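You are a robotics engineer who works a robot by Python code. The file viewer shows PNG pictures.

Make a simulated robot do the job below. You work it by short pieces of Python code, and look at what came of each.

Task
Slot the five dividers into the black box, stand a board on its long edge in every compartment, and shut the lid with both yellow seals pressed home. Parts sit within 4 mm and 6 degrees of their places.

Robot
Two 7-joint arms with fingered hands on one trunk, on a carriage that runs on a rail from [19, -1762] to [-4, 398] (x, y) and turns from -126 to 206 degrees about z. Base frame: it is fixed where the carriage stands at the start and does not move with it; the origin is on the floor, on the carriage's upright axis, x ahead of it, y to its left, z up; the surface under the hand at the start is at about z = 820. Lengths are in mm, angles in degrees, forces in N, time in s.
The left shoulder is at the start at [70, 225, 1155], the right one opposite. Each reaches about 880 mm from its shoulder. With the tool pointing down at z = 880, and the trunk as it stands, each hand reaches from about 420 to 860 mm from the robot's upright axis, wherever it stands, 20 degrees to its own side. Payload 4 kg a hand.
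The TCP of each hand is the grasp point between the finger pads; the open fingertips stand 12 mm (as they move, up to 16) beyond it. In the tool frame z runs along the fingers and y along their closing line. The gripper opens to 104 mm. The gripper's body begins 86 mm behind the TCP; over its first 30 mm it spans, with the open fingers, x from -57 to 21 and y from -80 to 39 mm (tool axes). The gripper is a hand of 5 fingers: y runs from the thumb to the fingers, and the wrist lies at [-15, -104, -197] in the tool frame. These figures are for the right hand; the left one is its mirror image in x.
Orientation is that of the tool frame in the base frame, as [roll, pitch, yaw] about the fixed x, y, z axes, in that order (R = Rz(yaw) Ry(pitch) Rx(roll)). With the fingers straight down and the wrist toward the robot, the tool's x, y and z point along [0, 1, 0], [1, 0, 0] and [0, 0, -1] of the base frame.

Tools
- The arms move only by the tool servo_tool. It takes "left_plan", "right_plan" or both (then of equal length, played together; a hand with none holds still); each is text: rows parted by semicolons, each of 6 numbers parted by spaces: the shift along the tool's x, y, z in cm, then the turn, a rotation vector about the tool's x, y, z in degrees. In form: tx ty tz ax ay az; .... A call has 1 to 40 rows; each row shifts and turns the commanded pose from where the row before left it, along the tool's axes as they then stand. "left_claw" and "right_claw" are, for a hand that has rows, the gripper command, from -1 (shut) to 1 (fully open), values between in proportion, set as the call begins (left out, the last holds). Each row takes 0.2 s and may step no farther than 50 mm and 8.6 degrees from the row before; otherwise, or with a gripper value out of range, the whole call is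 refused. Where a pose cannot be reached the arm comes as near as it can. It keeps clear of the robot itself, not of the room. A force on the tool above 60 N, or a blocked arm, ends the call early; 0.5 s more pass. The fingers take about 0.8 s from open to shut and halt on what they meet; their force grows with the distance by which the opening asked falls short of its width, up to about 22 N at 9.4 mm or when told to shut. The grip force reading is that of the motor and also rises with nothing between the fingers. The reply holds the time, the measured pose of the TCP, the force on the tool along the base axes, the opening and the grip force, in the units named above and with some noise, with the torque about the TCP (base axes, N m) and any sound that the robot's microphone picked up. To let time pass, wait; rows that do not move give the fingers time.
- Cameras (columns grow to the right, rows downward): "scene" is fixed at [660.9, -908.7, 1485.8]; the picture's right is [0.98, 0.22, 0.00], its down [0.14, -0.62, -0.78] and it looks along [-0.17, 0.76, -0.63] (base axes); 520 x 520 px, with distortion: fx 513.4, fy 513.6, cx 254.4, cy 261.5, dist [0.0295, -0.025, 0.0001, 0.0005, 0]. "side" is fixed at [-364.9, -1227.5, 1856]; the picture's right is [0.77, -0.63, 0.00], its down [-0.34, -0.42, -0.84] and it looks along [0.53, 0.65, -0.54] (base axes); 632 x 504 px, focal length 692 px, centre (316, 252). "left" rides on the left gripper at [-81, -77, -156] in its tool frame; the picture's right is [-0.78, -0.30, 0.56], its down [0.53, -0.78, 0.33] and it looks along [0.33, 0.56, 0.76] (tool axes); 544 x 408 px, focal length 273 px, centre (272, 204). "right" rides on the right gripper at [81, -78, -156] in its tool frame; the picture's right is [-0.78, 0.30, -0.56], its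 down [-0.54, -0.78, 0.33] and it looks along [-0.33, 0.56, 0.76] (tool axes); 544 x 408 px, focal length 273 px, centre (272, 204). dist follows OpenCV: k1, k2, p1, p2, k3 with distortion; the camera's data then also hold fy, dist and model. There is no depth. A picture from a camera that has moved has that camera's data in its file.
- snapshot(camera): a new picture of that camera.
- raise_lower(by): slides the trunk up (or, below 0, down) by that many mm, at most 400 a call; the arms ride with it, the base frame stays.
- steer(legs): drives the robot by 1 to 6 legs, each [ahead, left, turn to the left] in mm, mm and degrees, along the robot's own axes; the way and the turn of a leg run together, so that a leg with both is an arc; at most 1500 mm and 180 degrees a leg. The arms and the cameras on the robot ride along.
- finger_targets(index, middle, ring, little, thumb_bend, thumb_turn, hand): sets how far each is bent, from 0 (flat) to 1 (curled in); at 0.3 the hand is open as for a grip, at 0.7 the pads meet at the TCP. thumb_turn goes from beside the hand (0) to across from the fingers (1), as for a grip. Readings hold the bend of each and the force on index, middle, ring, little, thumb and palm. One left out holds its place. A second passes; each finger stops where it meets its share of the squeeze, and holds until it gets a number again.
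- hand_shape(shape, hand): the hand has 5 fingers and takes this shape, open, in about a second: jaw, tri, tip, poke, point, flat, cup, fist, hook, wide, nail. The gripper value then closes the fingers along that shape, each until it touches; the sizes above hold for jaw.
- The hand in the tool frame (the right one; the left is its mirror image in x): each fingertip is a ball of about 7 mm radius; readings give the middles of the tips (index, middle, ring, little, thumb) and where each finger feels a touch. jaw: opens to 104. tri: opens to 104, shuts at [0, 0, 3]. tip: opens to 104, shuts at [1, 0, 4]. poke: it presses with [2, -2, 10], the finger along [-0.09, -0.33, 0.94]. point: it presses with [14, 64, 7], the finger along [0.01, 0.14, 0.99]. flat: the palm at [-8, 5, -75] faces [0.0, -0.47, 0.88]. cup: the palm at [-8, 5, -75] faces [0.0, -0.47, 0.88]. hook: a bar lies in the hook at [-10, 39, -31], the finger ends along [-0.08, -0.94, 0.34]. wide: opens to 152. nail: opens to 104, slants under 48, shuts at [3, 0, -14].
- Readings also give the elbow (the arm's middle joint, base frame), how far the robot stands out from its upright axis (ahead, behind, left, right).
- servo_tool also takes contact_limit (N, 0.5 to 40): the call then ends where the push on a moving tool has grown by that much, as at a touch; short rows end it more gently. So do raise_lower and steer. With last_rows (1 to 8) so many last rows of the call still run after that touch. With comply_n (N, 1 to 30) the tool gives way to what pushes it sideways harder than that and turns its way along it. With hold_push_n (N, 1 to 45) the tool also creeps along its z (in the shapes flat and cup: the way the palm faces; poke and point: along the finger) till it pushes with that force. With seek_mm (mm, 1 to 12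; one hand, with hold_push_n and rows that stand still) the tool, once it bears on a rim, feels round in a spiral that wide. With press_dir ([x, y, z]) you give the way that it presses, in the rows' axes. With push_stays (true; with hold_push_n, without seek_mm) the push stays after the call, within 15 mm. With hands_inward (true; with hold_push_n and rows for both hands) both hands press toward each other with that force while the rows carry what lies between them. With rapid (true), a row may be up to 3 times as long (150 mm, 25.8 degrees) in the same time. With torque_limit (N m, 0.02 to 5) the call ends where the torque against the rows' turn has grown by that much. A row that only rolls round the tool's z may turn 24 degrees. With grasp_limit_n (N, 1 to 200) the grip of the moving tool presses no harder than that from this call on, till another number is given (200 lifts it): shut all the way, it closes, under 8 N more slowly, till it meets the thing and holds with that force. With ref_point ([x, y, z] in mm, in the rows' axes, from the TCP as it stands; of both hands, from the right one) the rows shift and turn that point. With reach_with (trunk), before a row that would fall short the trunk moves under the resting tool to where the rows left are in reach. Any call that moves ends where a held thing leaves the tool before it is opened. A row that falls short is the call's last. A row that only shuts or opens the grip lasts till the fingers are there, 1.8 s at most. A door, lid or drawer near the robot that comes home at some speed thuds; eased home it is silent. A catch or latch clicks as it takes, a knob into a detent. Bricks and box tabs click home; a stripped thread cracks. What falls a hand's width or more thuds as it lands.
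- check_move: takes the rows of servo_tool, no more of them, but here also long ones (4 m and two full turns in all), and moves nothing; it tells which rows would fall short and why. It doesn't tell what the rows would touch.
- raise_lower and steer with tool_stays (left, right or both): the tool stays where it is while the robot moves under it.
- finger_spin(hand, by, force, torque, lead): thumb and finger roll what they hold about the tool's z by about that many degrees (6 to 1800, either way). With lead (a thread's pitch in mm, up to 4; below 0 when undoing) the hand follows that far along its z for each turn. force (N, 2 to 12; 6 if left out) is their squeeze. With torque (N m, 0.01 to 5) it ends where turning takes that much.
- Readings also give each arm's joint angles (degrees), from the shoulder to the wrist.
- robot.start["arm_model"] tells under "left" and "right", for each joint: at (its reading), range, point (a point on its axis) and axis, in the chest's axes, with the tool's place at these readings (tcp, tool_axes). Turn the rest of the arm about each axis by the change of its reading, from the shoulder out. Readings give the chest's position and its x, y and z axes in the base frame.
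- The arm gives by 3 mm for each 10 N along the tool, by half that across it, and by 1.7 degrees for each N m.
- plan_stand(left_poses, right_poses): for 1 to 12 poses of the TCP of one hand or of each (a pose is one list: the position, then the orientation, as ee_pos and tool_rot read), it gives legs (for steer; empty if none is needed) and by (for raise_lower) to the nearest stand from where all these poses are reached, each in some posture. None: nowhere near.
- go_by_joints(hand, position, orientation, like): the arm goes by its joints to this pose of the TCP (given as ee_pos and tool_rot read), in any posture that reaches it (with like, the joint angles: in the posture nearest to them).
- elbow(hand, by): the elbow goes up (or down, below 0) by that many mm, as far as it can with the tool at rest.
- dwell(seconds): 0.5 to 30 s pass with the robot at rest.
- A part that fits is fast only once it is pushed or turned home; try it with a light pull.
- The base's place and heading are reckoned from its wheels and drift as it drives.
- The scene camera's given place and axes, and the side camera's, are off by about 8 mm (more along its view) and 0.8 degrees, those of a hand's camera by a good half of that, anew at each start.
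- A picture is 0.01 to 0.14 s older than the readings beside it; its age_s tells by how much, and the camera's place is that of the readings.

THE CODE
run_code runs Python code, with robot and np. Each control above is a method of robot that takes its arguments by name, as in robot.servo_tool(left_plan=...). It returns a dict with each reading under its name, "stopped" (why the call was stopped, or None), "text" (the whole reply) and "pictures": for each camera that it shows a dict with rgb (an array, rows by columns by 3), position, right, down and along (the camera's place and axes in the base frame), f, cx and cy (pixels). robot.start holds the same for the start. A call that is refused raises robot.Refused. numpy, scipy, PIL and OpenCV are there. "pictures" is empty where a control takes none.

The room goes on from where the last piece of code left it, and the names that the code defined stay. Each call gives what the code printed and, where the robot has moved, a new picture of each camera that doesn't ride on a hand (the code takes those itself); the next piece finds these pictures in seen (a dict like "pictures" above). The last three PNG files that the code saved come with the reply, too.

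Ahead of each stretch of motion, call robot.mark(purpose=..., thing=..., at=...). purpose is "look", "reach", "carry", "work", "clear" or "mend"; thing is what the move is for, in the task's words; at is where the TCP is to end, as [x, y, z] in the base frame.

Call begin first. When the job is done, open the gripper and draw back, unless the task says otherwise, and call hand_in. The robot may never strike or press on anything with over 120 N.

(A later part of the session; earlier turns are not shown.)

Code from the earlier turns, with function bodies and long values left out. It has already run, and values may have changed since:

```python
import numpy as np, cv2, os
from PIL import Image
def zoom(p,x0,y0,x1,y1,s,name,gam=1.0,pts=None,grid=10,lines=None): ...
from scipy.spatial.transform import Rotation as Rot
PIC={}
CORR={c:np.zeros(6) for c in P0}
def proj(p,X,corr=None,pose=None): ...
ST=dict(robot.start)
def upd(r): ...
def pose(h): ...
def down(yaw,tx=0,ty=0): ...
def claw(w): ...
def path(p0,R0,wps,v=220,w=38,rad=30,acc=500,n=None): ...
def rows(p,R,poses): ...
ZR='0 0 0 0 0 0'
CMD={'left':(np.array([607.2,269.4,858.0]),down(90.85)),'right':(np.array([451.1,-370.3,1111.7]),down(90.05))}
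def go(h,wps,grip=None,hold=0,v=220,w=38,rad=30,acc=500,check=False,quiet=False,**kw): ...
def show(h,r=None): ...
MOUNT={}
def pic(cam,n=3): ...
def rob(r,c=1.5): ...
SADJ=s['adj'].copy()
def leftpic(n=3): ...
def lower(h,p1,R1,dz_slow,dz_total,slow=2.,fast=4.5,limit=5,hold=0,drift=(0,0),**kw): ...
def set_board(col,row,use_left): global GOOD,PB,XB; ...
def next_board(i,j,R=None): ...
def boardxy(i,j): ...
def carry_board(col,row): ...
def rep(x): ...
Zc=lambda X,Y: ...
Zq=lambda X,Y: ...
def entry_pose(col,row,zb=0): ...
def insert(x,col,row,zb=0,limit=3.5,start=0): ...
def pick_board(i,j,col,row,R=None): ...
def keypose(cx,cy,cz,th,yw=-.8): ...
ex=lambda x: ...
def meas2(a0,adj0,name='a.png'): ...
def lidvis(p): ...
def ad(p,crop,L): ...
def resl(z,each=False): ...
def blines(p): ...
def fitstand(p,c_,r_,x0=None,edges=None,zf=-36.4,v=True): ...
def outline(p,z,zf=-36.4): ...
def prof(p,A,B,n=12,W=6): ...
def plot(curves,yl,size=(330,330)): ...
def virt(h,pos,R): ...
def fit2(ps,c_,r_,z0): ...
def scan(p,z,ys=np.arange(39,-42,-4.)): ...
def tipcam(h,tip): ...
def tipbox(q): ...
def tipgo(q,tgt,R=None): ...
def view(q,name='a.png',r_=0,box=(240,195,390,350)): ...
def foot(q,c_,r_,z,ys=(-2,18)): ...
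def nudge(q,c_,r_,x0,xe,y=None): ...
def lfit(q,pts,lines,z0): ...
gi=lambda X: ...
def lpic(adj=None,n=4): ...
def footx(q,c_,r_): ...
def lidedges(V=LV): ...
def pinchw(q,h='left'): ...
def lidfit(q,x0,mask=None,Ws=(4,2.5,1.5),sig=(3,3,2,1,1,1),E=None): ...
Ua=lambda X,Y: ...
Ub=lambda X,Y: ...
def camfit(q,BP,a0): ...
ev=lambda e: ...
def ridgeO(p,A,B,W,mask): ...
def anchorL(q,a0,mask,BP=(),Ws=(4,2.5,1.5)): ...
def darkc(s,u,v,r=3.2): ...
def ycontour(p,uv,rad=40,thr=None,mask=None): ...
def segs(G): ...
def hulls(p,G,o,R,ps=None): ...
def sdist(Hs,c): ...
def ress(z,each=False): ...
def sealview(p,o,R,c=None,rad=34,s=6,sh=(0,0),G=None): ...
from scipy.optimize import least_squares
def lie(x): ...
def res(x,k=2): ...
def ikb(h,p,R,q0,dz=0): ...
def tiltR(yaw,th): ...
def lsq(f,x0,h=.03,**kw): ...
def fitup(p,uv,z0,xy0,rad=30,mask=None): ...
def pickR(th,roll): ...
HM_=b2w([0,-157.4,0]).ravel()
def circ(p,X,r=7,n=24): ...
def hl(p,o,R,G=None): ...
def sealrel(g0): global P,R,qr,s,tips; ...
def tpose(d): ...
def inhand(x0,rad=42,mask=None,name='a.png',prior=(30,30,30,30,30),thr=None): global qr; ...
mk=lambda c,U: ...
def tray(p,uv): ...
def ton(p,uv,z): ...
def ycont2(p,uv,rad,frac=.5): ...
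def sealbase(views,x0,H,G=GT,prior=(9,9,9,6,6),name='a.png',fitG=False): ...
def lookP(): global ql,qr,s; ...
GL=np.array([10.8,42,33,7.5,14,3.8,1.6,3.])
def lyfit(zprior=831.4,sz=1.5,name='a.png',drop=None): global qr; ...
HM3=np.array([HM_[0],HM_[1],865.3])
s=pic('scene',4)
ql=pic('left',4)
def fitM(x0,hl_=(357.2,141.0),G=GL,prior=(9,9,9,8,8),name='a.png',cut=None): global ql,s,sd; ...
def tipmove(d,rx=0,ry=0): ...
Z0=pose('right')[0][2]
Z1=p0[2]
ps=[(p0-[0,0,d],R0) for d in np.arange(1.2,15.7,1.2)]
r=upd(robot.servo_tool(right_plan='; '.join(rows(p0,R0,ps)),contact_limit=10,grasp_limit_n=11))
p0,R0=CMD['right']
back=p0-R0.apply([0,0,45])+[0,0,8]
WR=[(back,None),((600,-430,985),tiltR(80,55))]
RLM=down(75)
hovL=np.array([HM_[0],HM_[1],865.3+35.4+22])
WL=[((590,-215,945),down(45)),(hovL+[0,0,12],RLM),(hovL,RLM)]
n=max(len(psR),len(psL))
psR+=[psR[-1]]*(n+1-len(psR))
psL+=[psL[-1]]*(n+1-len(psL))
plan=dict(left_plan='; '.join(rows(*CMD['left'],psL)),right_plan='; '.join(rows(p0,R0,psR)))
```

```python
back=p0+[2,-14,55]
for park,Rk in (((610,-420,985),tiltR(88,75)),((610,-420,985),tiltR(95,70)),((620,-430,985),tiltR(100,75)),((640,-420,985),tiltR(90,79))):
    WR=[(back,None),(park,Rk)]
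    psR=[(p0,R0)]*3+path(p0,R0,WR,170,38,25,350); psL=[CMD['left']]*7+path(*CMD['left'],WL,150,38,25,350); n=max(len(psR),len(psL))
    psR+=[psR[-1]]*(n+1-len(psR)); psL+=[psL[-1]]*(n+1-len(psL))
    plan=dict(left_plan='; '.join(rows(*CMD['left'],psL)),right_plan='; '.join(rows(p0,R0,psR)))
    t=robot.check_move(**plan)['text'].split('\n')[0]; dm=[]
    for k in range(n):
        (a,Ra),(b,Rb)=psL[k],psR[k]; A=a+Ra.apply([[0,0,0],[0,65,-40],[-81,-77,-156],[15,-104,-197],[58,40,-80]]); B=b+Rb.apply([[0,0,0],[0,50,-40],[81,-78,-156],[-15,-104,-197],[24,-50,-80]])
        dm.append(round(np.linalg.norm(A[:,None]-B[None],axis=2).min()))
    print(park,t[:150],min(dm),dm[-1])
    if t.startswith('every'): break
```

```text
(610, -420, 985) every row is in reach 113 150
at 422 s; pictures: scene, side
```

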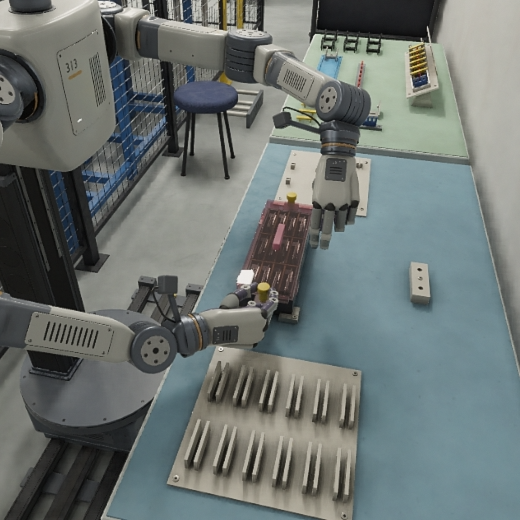

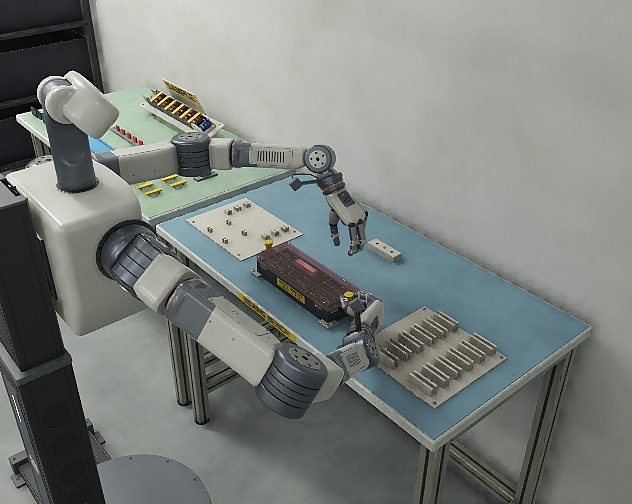

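```python
robot.mark(purpose='reach',thing='first yellow seal (left hand takes it over; right hand lets go and draws clear)',at=hovL.round(1).tolist())
r=upd(robot.servo_tool(**plan,right_claw=claw(44))); show('left',r); show('right',r)
CMD['left']=psL[-1] if r['stopped'] is None else pose('left'); CMD['right']=psR[-1] if r['stopped'] is None else pose('right')
ql=pic('left',4); s=pic('scene',4); s['adj']=SADJ; sd=pic('side',4); qr=pic('right',4)
print(ST['left_fingertips'],ST['left_joint angles']); P,R=pose('left'); tips=P+R.apply(np.array(ST['left_fingertips']))
mL,ML=MOUNT['left']; dL=CORR['left'].copy()
def tposeL(d): return mL+ML.apply(d[:3]), (ML*Rot.from_rotvec(np.radians(d[3:]))).as_matrix()
U=proj(ql,np.array(ST['left_fingertips']),pose=tposeL(dL)); print(U)
Image.fromarray(np.hstack([zoom(ql,215,195,345,325,7,None,.7,pts=U[[0,1,4]]),zoom(s,230,245,300,315,13,None,.7)])).save('a.png')
Image.fromarray(np.hstack([qr['rgb'],ql['rgb']])).resize((1632,612)).save('b.png')
```

```text
left t 427.7 pos [540.0, -251.9, 926.1] rot [179.9, -0.2, 74.7] F [0.6, 0.1, -0.8] T [0.0, 0.0, -0.01] w 37.7 ff [0.0, 0.0, 0.0, 0.1, 0.1, 0.1] stop None
right t 427.7 pos [607.9, -420.5, 983.9] rot [-179.2, -74.6, 87.3] F [0.6, 0.1, 0.4] T [0.02, 0.0, -0.03] w 43.1 ff [0.0, 0.0, 0.0, 0.0, 0.1, 0.0] stop None
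[[-8.7, 26.3, 4.6], [8.4, 25.9, 3.5], [25.2, -6.5, -54.7], [36.8, -8.4, -62.0], [0.5, -27.2, 3.5]] [87.6, -17.3, -93.2, 66.5, 53.3, -74.9, 74.4]
[[274.1 216.8]
 [256.1 228.5]
 [185.8 264.5]
 [161.4 275.2]
 [287.1 290.2]]
at 428 s; pictures: scene, side, a.png, b.png
```

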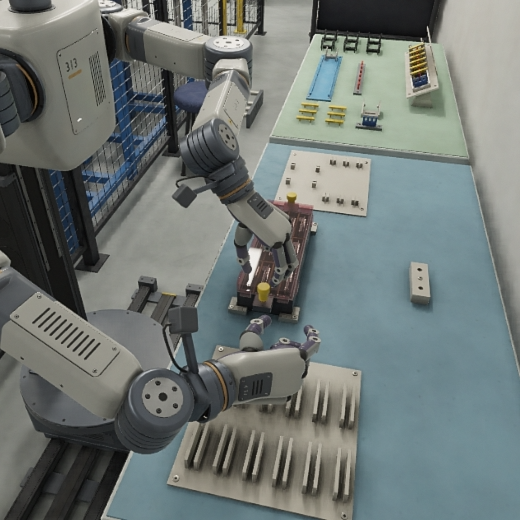

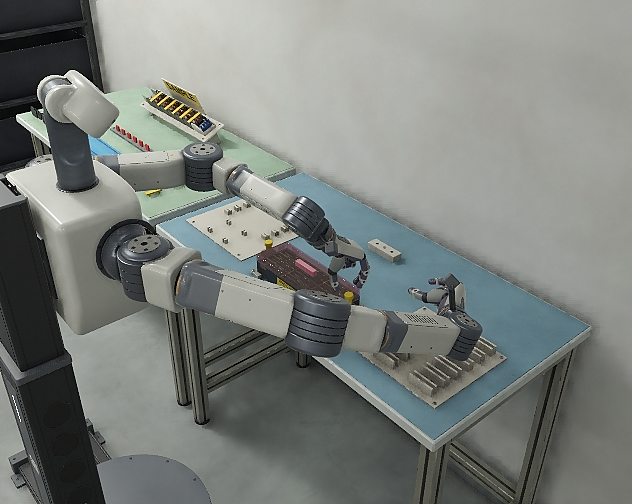

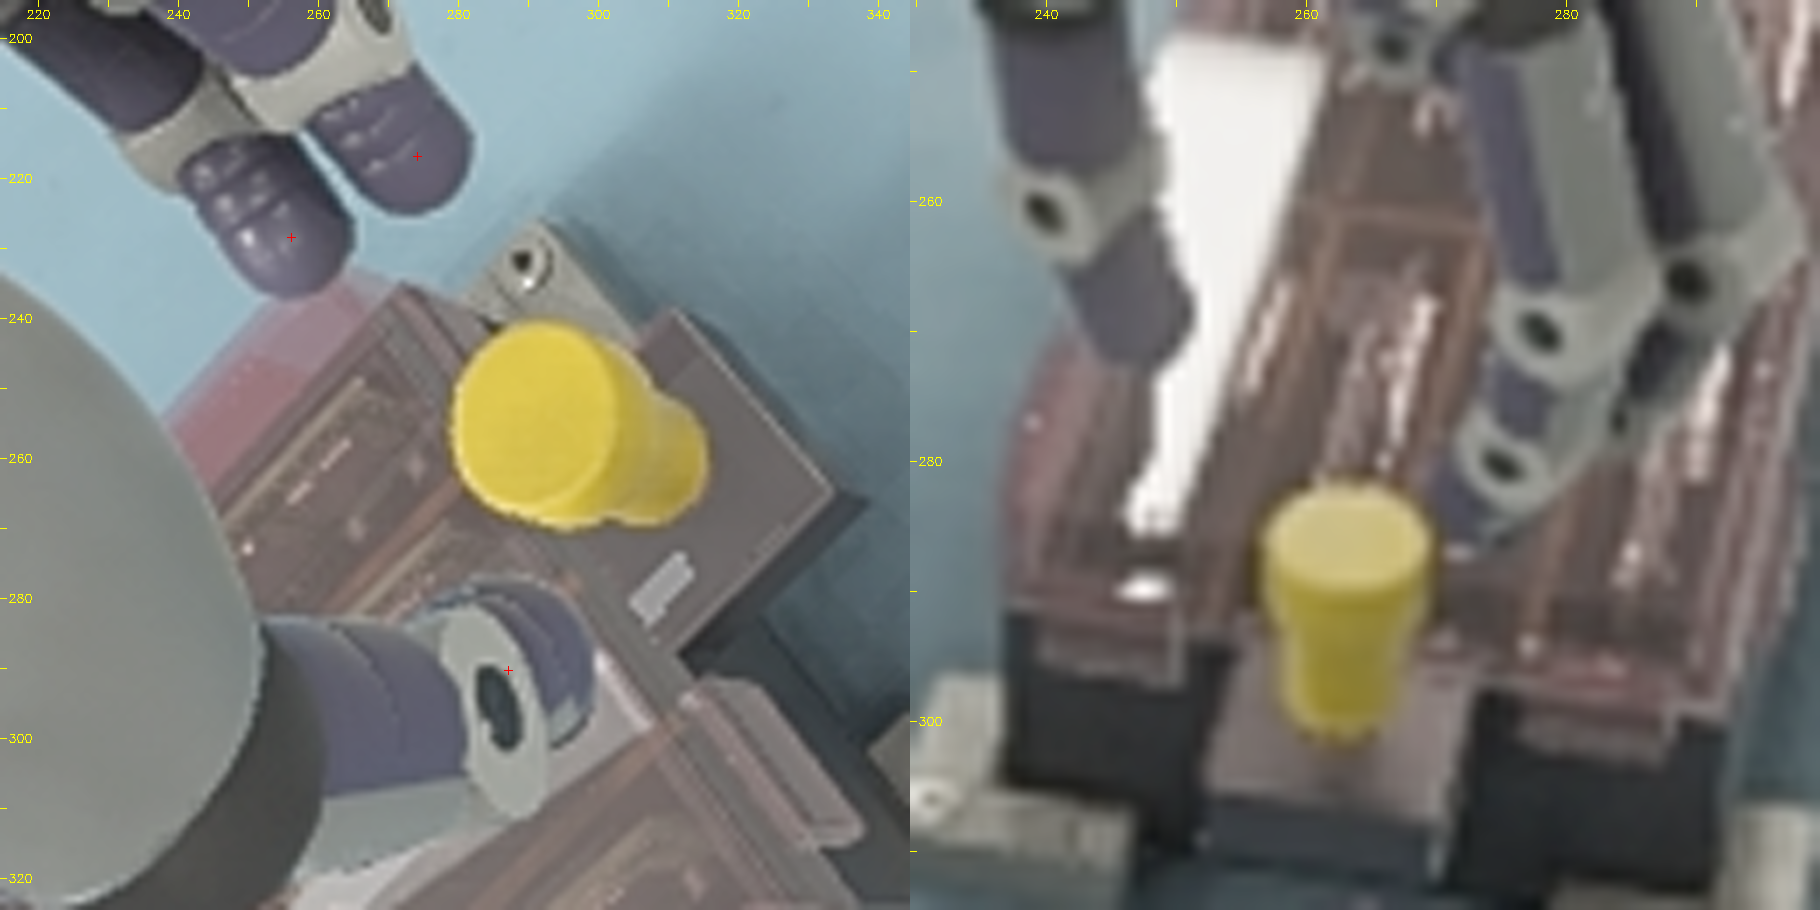

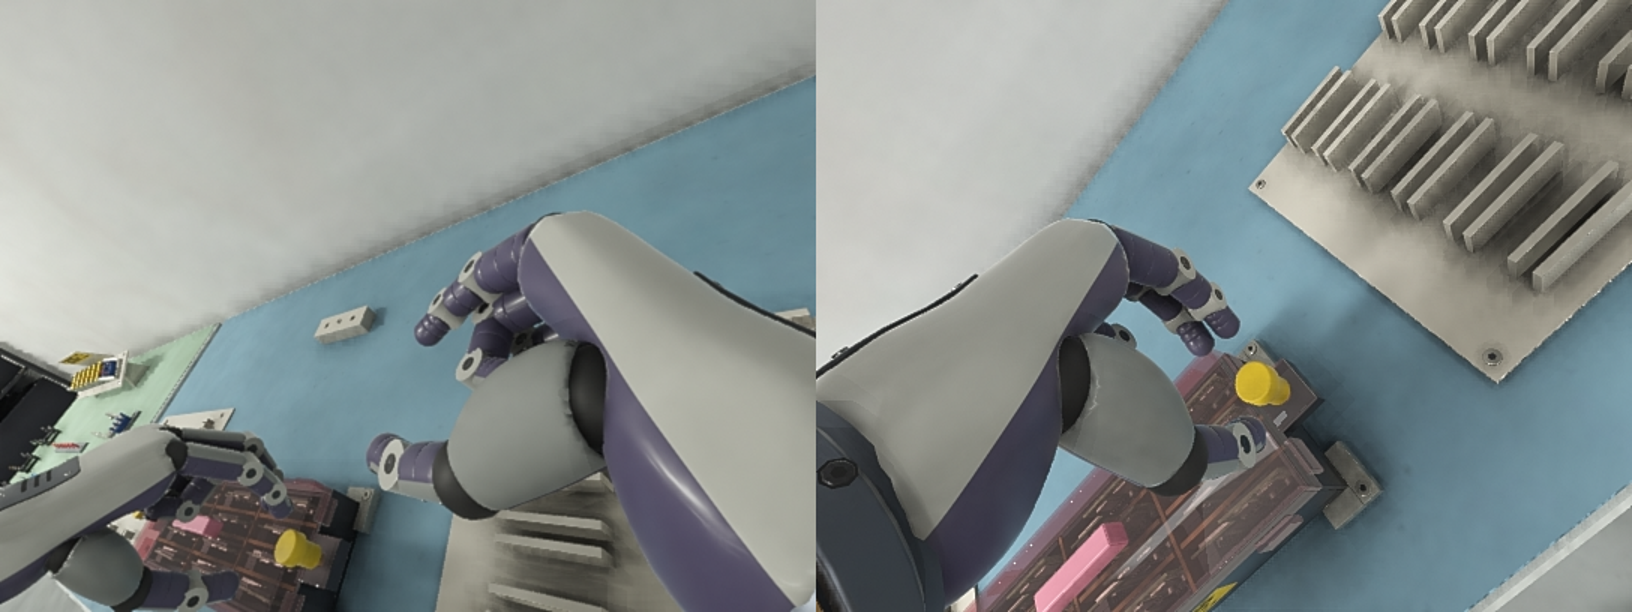

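```python
TTl=np.array([[-8.6,26.1,4.1],[8.4,26.0,3.7],[0.3,-26.8,3.5]]); UVl=np.array([[273.0,215.7],[256.0,228.0],[287.8,289.3]])
DTL=least_squares(lambda d:np.r_[(proj(ql,TTl,pose=tposeL(d))-UVl).ravel()/.6,(d-dL)/[3,3,2,.2,.2,.2]],dL).x; TPL=tposeL(DTL); print(DTL,dL)
def headL(z0,sz=1.5,name='a.png'):
    global ql,s
    ql=pic('left',4); s=pic('scene',4); s['adj']=SADJ; Rs=Rot.from_euler('x',180,degrees=True); tp=np.array(ST['left_fingertips']); U=proj(ql,tp,pose=TPL)
    c=ycont2(ql,proj(ql,[0,0,z0+10],pose=TPL)[0],40); c=c[np.linalg.norm(c-U[4],axis=1)>14.5]
    r_=lsq(lambda x:np.r_[.5*rob(sdist(hulls(ql,GL,x+[0,0,37.5],Rs,ps=TPL),c)/.4,2),(x[2]-z0)/sz*3],[0,0,z0]); x=r_.x; print('head in tool',np.round(x,1))
    L=[(h[i],h[(i+1)%len(h)]) for h in hulls(ql,GL,x+[0,0,37.5],Rs,ps=TPL) for i in range(len(h))]
    Image.fromarray(np.hstack([zoom(ql,235,205,335,305,8,None,.7,lines=L,pts=U[[0,1,4]]),zoom(s,238,265,288,315,16,None,.7)])).save(name); return x
hl1=headL(29.5); hl2=headL(29.5,30)
P,R=pose('left'); tips=P+R.apply(np.array(ST['left_fingertips']))
print('scene tips pred',proj(s,tips[[0,4]]),'seen (273.3,281.5),(246.7,268.3); head top pred',proj(s,HM3+[0,0,35.4]),'seen (263.2,285.9)')
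```

```text
[ 1.5  2.7 -0.8 -0.  -0.1  0.3] [ 1.6  2.  -2.1 -0.  -0.2  0.2]
head in tool [-0.5  3.3 30.6]
head in tool [ 1.6  5.4 35.2]
scene tips pred [[275.2 283.1]
 [249.6 269.5]] seen (273.3,281.5),(246.7,268.3); head top pred [[263.8 285.5]] seen (263.2,285.9)
at 428 s; pictures: a.png
```

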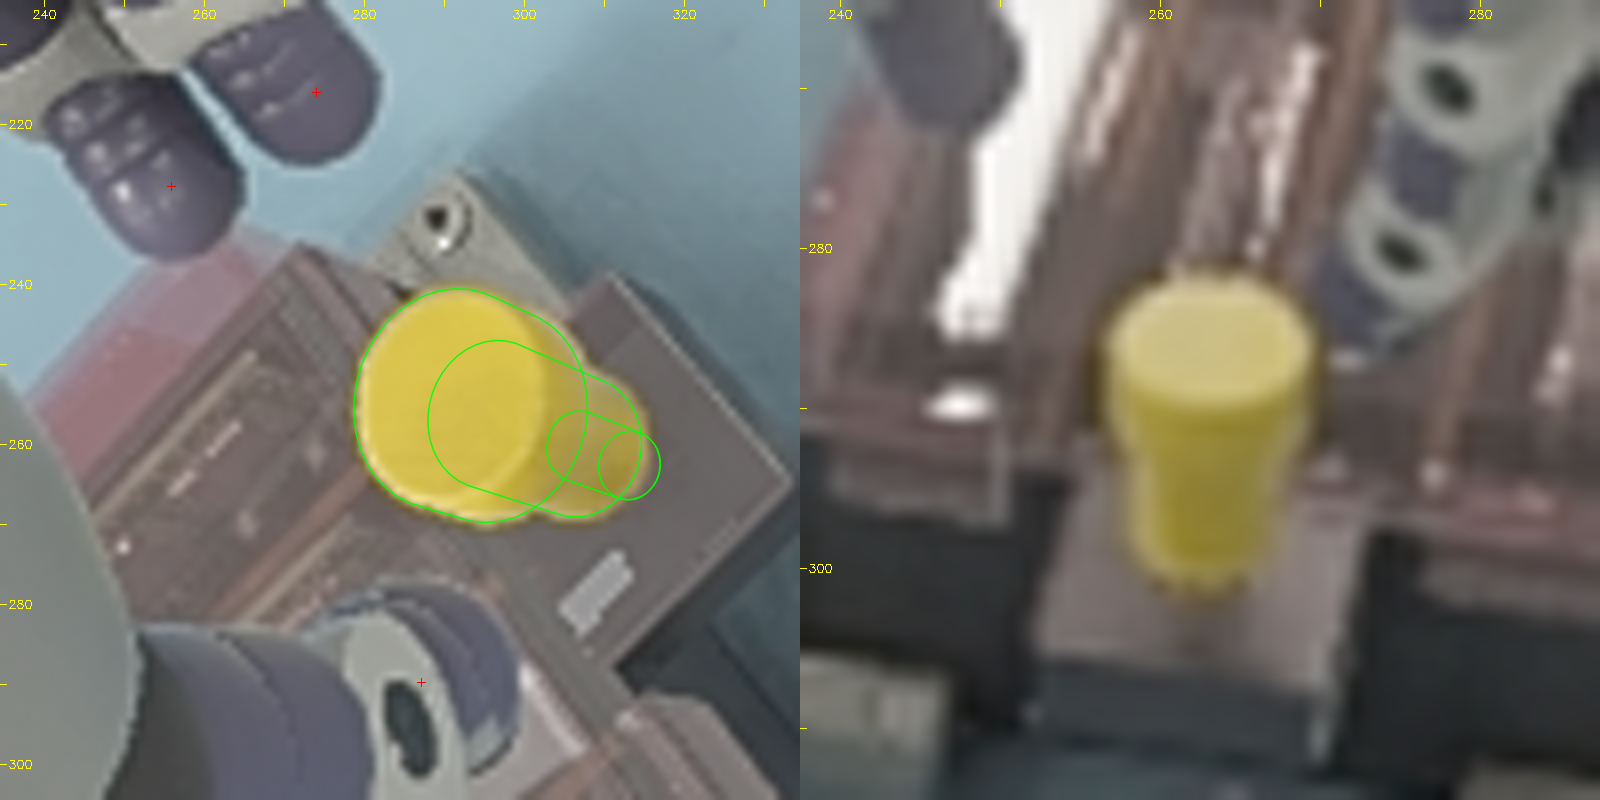

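```python
p0,R0=CMD['left']; tgt=p0+R0.apply([.5,3.6,27.5])
robot.mark(purpose='reach',thing='first yellow seal',at=tgt.round(1).tolist())
r=go('left',[(p0+R0.apply([.5,3.6,12]),None),(tgt,None)],v=45,acc=180,hold=1)
hl1=headL(5,1.5); hl2=headL(5,30,name='b.png')
P,R=pose('left'); tips=P+R.apply(np.array(ST['left_fingertips'])); print(proj(s,tips[[0,4]]))
```

```text
left t 429.1 pos [542.4, -253.2, 898.0] rot [180.0, -0.3, 74.7] F [-0.3, 0.5, 0.4] T [-0.03, -0.02, 0.02] w 37.7 ff [0.0, 0.0, 0.0, 0.1, 0.0, 0.0] stop None
head in tool [1.8 1.7 5.7]
head in tool [2.5 2.4 7. ]
[[275.7 296.2]
 [250.6 282.5]]
at 429 s; pictures: scene, side, a.png, b.png
```

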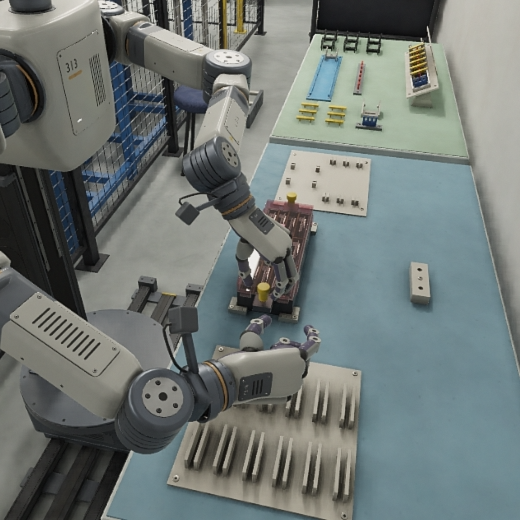

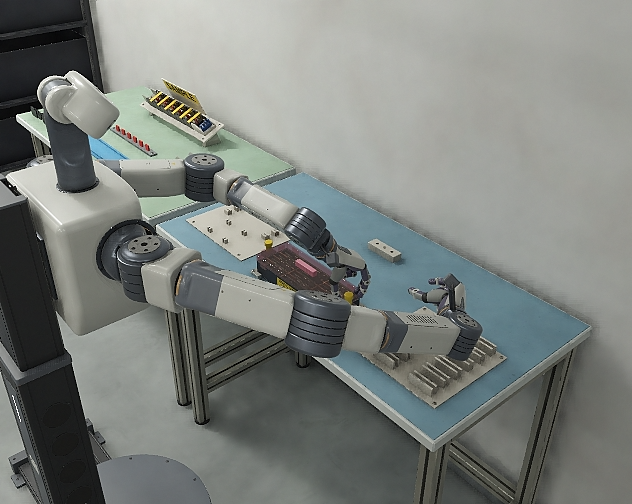

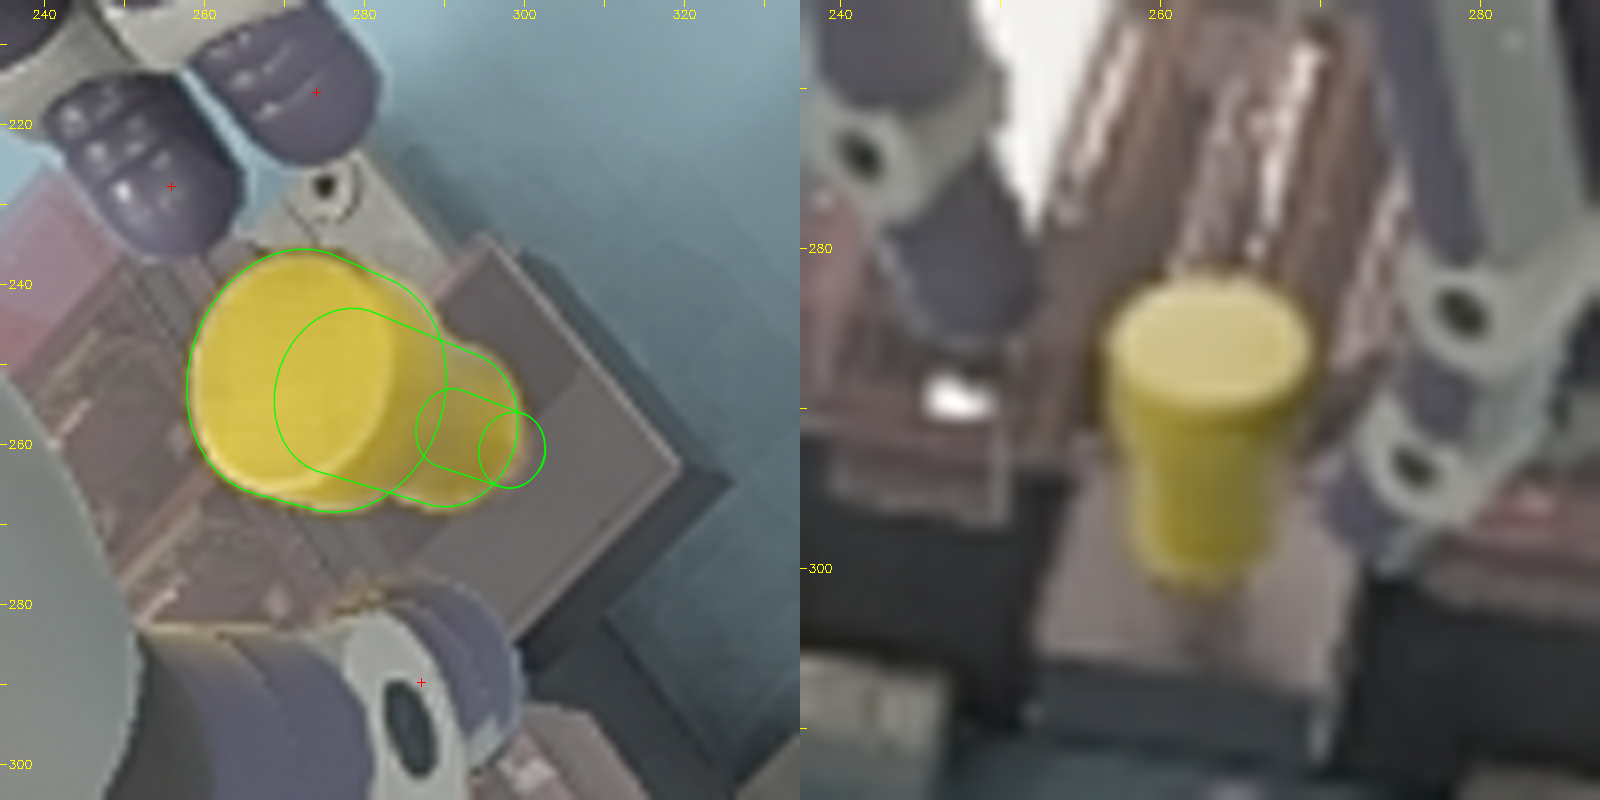

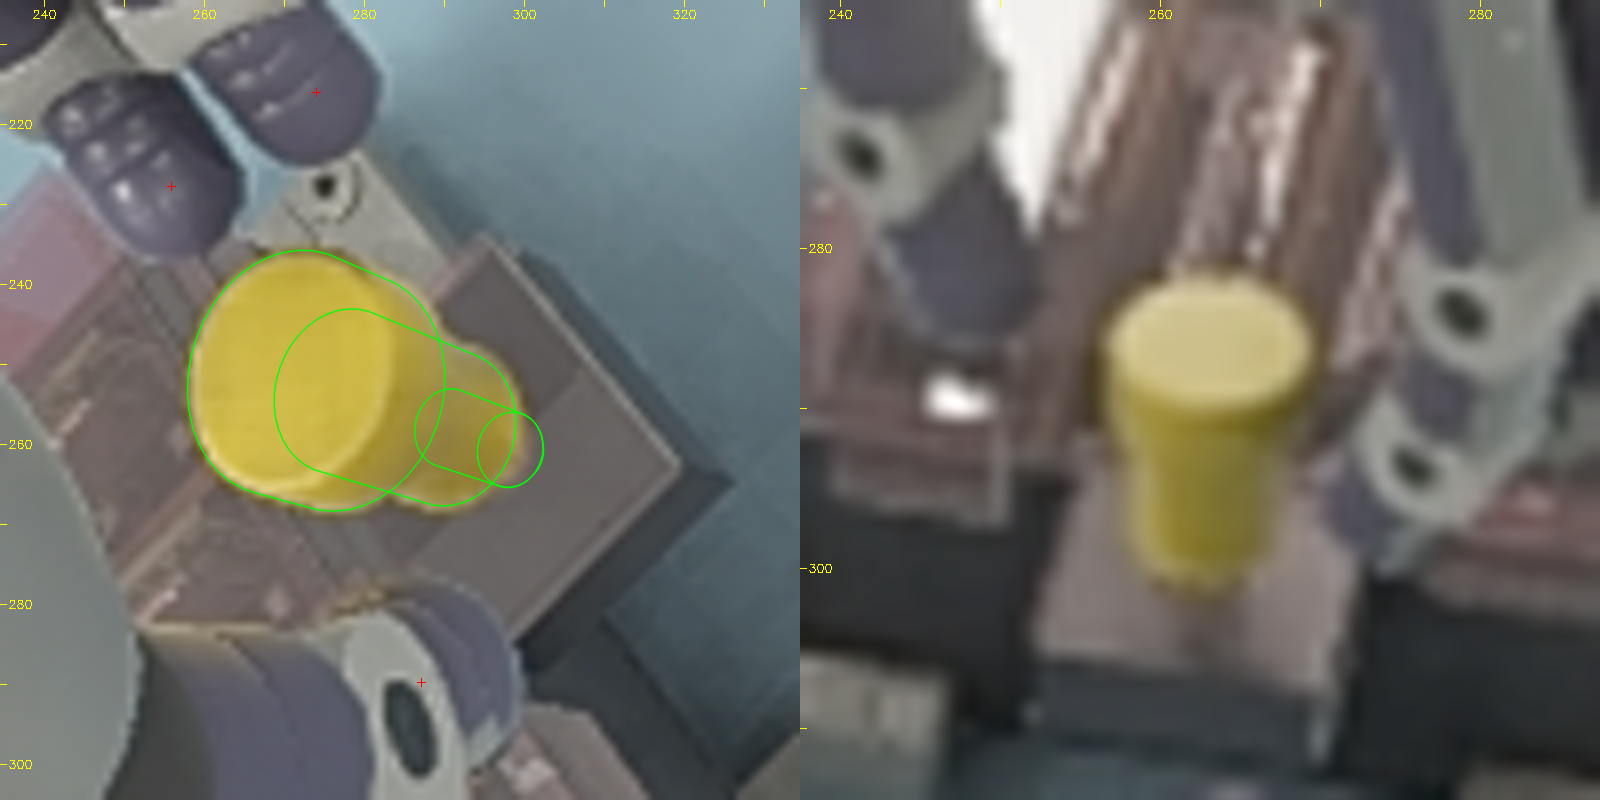

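```python
p0,R0=CMD['left']; tgt=p0+R0.apply([2.3,1.2,1.5])
robot.mark(purpose='reach',thing='first yellow seal',at=tgt.round(1).tolist())
r=upd(robot.servo_tool(left_plan='; '.join(rows(p0,R0,[(tgt,R0)])+[ZR]*6),left_claw=-1,grasp_limit_n=7)); CMD['left']=(tgt,R0); show('left',r)
print(ST['left_fingertips'],ST['left_touch'],ST['left_mean force'])
hl1=headL(4.5,1.5)
```

```text
left t 430.9 pos [545.6, -253.9, 897.3] rot [179.9, -0.2, 74.7] F [0.3, 0.3, 0.8] T [0.0, 0.01, 0.01] w 12.8 ff [2.8, 2.0, 0.0, 0.0, 4.9, 0.1] stop None
[[-9.3, 10.3, 5.2], [9.4, 12.6, 4.0], [24.6, -7.2, -61.2], [35.7, -6.8, -67.1], [-1.1, -17.8, 3.1]] [[-7.1, 7.7, 5.3], [6.1, 7.5, 4.7], None, None, [-0.1, -12.1, 3.5]] [0.4, 0.14, 0.21]
head in tool [ 0.9 -1.1  4.8]
at 431 s; pictures: scene, side, a.png
```

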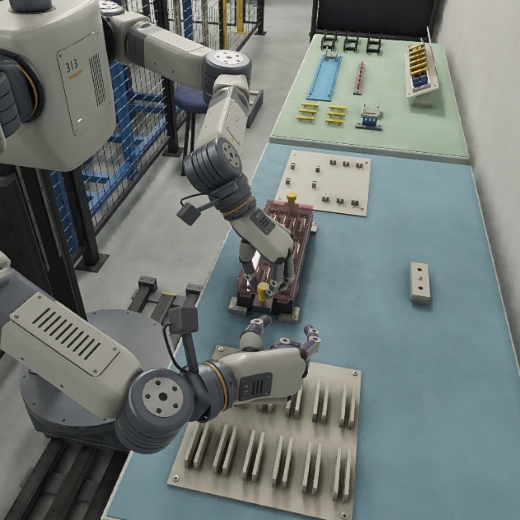

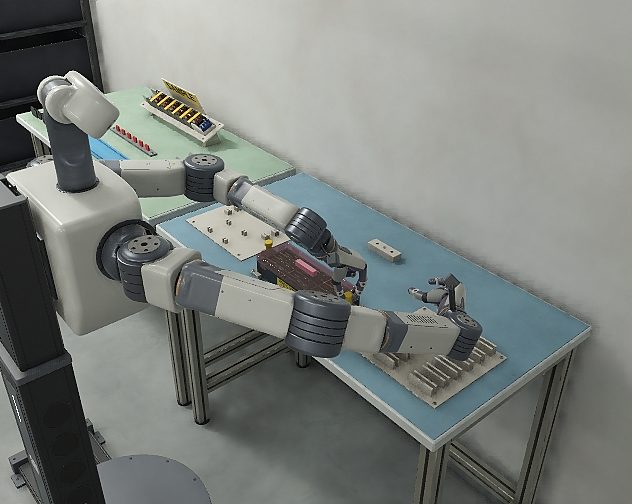

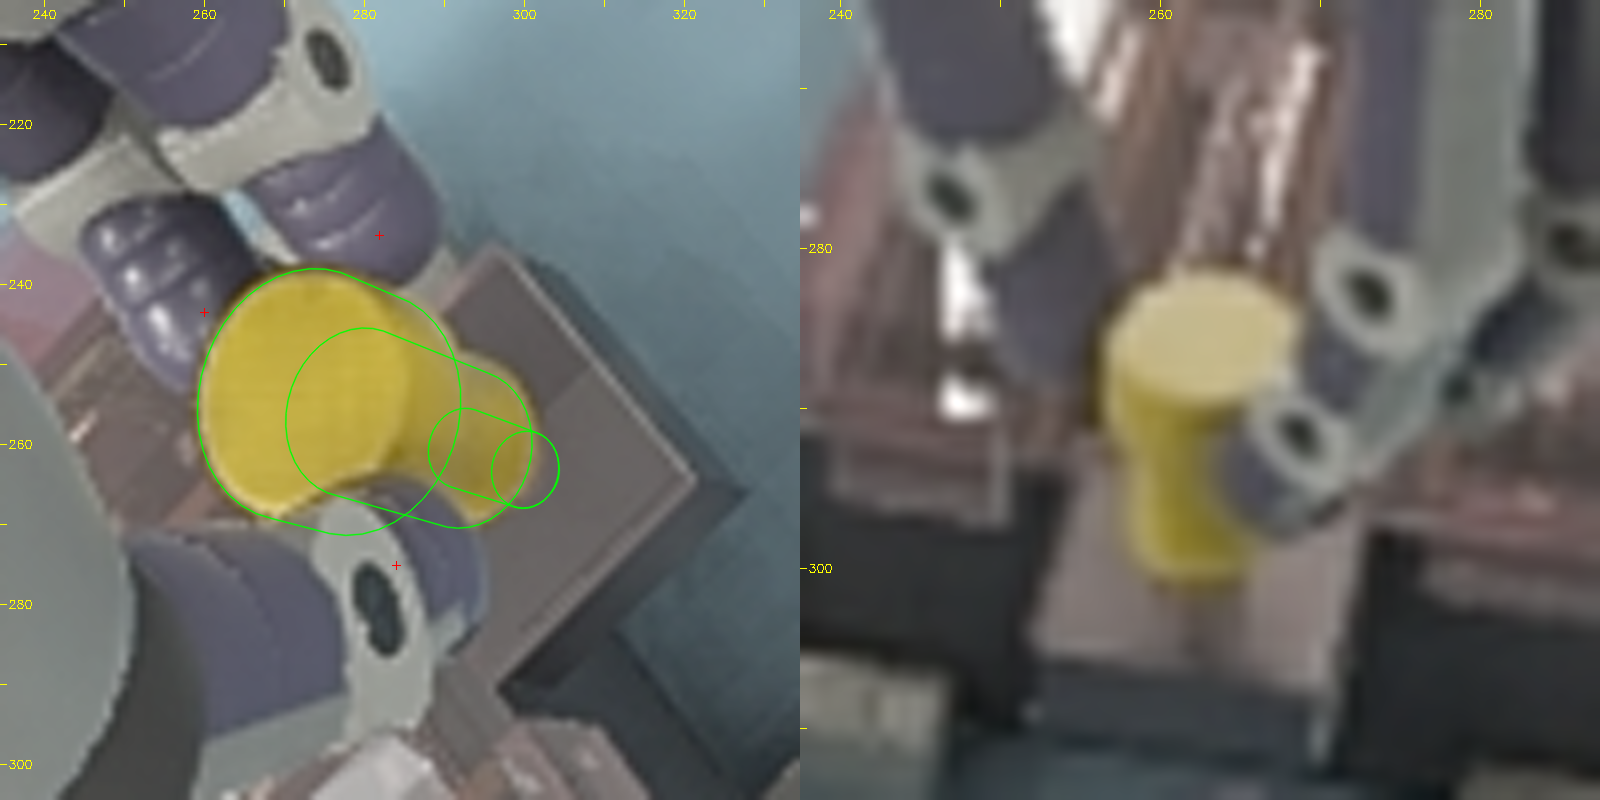

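```python
p0,R0=CMD['left']; Z1=pose('left')[0][2]
robot.mark(purpose='work',thing='press first yellow seal home',at=(p0-[0,0,7]).round(1).tolist())
ps=[(p0,R0)]+[(p0-[0,0,d],R0) for d in np.arange(1.2,14.5,1.2)]
r=upd(robot.servo_tool(left_plan='; '.join(rows(p0,R0,ps)),contact_limit=16,grasp_limit_n=200)); show('left',r)
CMD['left']=ps[-1] if r['stopped'] is None else pose('left')
print(ST['left_fingertips'],ST['left_touch'],Z1-pose('left')[0][2])
hl1=headL(4.5,1.5)
```

```text
left t 434.3 pos [544.3, -253.1, 893.5] rot [179.6, 0.1, 74.7] F [0.2, -0.6, 3.9] T [-0.04, 0.02, 0.03] w 10.6 ff [12.2, 10.0, 0.0, 0.1, 21.5, 0.1] stop stopped in row 13 (left hand): the force on the tool changed by as much as was asked; the commanded pose now lies on the row's line, as far along as the tool got
   > heard: snap
   > stopped in row 13 (left hand): the force on the tool changed by as much as was asked; the commanded pose now lies on the row's line, as far along as the tool got
[[-9.5, 10.8, 4.4], [10.5, 11.1, 4.0], [26.2, -4.5, -64.9], [37.1, -6.1, -70.0], [-0.3, -16.2, 1.9]] [[-6.1, 7.0, 5.2], [7.1, 9.2, 4.2], None, None, [0.9, -10.9, 2.8]] 3.7999999999999545
head in tool [ 1.9 -0.2  4.8]
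at 434 s; pictures: scene, side, a.png
```

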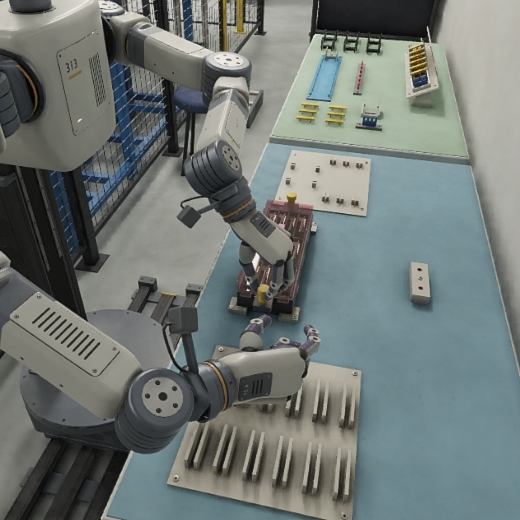

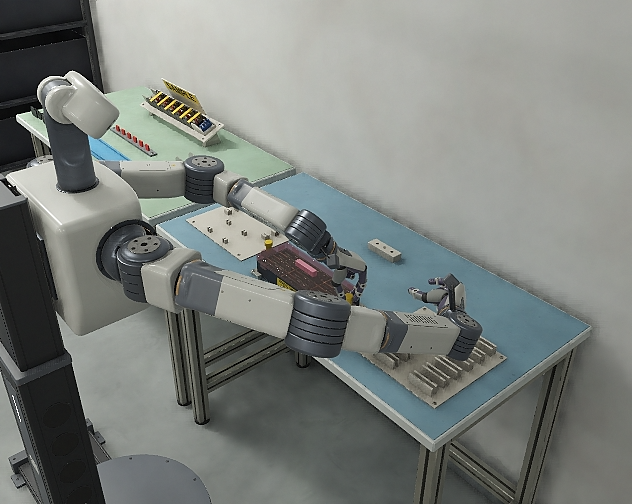

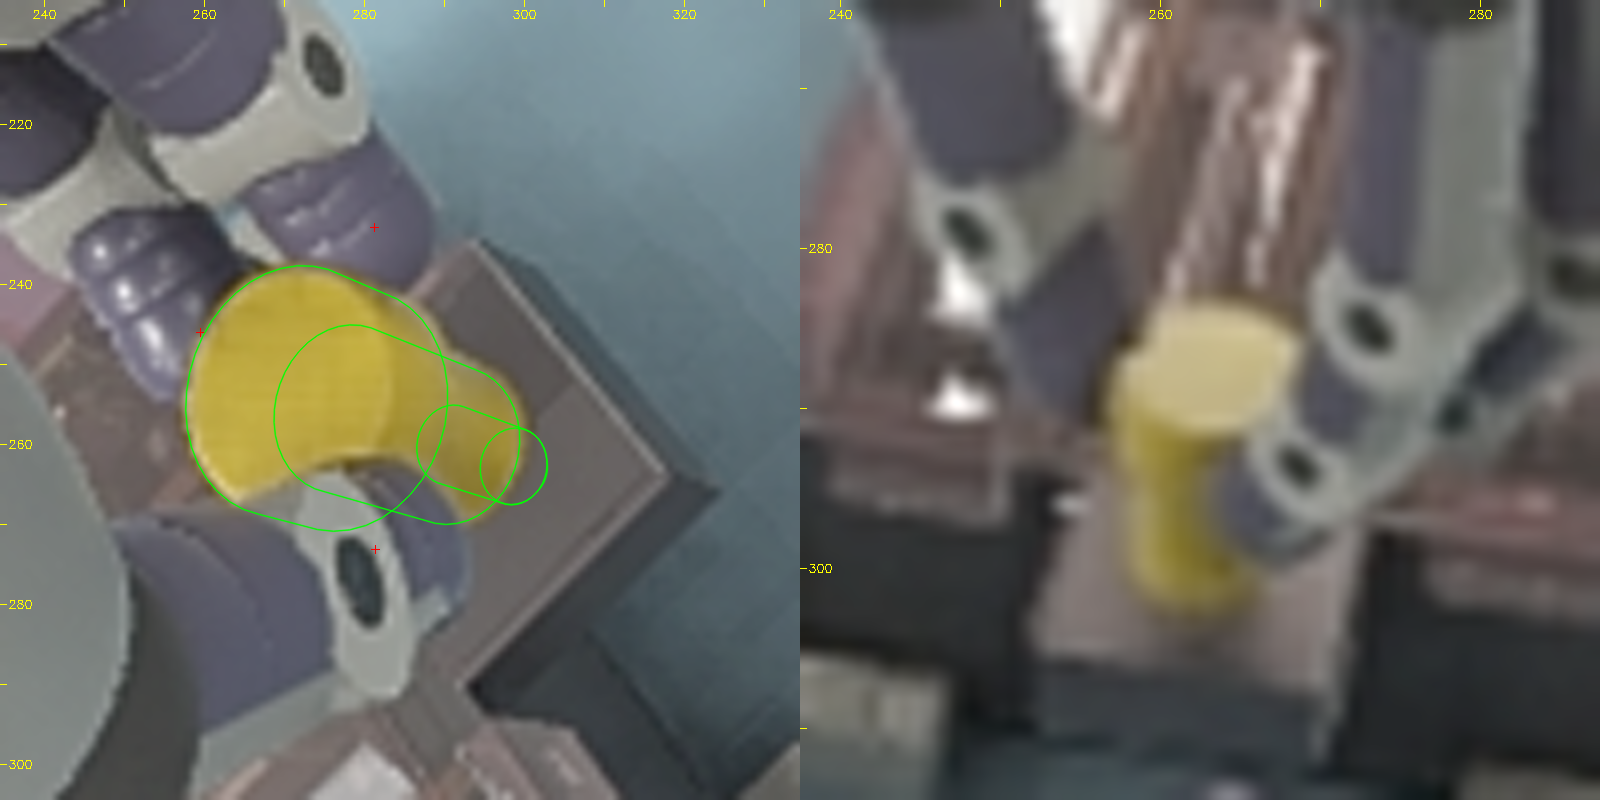

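```python
p0,R0=CMD['left']; Z1=pose('left')[0][2]
robot.mark(purpose='work',thing='light pull on first yellow seal',at=(p0+[0,0,1]).round(1).tolist())
ps=[(p0+[0,0,d],R0) for d in np.arange(1.3,6.6,1.3)]
r=upd(robot.servo_tool(left_plan='; '.join(rows(p0,R0,ps)),contact_limit=8.5)); show('left',r)
CMD['left']=ps[-1] if r['stopped'] is None else pose('left')
print(ST['left_fingertips'],ST['left_touch'],Z1-pose('left')[0][2])
hl1=headL(4.5,1.5); qr=pic('right',4); u,v=proj(qr,HM3+[0,0,10])[0].astype(int); zoom(qr,u-35,v-35,u+35,min(v+35,408),12,'b.png',.7)
```

```text
left t 435.5 pos [544.3, -252.6, 893.8] rot [179.7, 0.0, 74.7] F [-0.6, -2.5, 0.0] T [-0.04, -0.03, 0.01] w 9.4 ff [14.4, 10.2, 0.0, 0.0, 19.3, 0.0] stop None
[[-10.0, 10.7, 3.9], [10.5, 11.1, 4.0], [26.2, -4.5, -64.9], [37.1, -6.1, -70.0], [-0.3, -16.2, 1.9]] [[-6.7, 6.8, 4.2], [7.4, 7.4, 3.9], None, None, [0.7, -10.9, 3.1]] -0.2999999999999545
head in tool [ 1.2 -0.5  4.8]
at 436 s; pictures: scene, side, a.png, b.png
```

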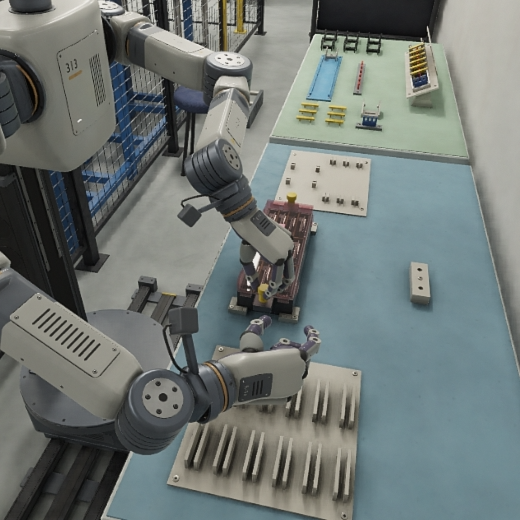

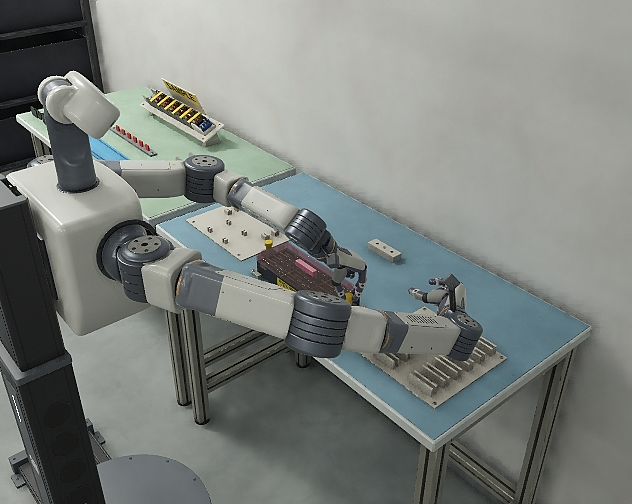

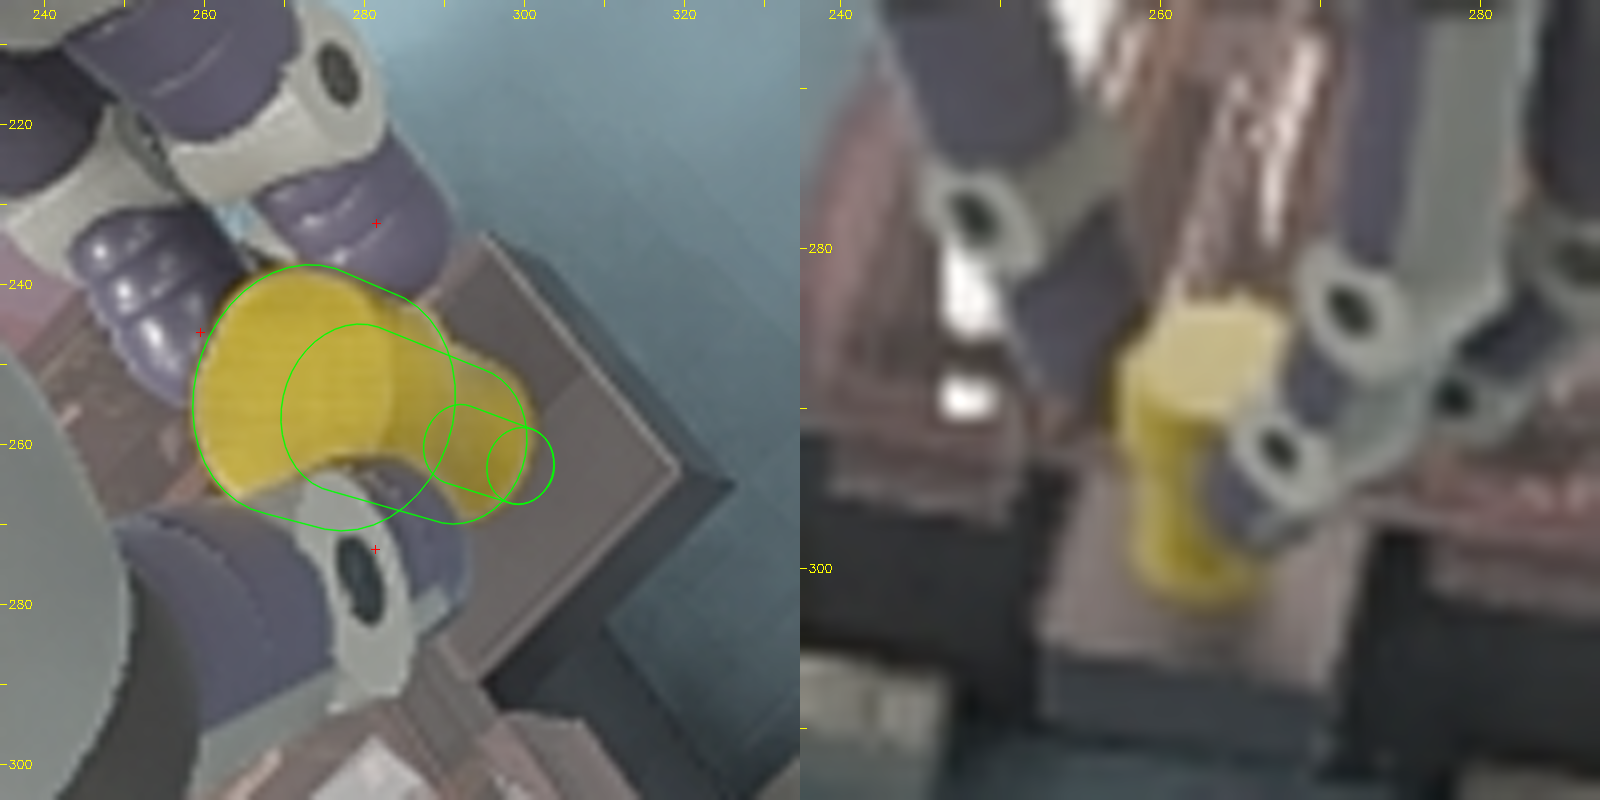

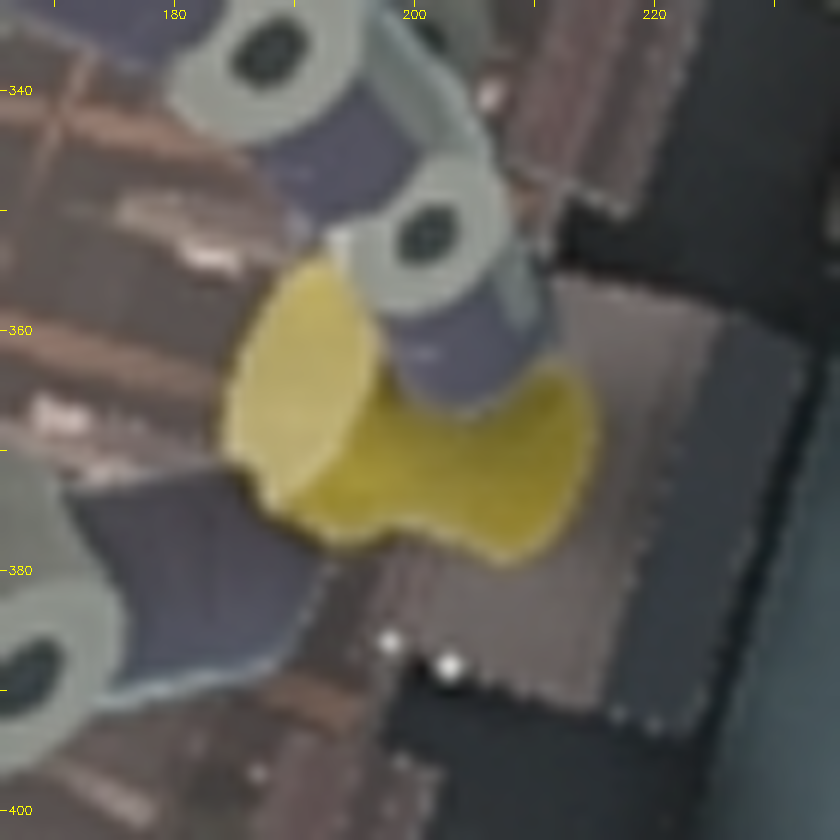

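```python
ids=[k for k in PIC if k.startswith('right')][-22:]
for k in ids: print(k,np.round(PIC[k]['tcp'][0] if isinstance(PIC[k]['tcp'],tuple) else PIC[k]['tcp'],1))
```

```text
right252 [ 798.5 -261.5  945.6]
right253 [ 801.1 -261.1  885.4]
right255 [ 800.9 -264.   861. ]
right257 [ 801.9 -263.   860.9]
right260 [536.7  61.2 918.6]
right264 [540.1  60.6 907. ]
right267 [538.4  60.2 898.7]
right270 [538.4  60.2 898.7]
right273 [539.8  58.6 891.6]
right276 [539.8  58.6 891.6]
right279 [539.5  59.5 892.3]
right281 [ 685.  -161.   881.3]
right283 [ 685.  -161.   881.3]
right285 [ 685.  -161.   881.3]
right287 [ 681.3 -157.2  837.4]
right289 [ 682.5 -156.1  836.3]
right291 [ 682.5 -156.2  872.7]
right293 [ 682.5 -156.2  872.6]
right295 [ 541.4 -261.   929. ]
right299 [ 541.3 -258.   917.4]
right318 [ 607.5 -421.8  982.8]
right333 [ 607.1 -423.   982.4]
at 436 s; pictures: none, as the robot has not moved
```

```python
ql=pic('left',6)
Image.fromarray(np.hstack([zoom(PIC['right260'],205,228,275,298,9,None,.6),zoom(PIC['right279'],220,225,290,295,9,None,.6),zoom(ql,255,225,325,295,9,None,.6)])).save('a.png')
```

```text
at 436 s; pictures: a.png
```

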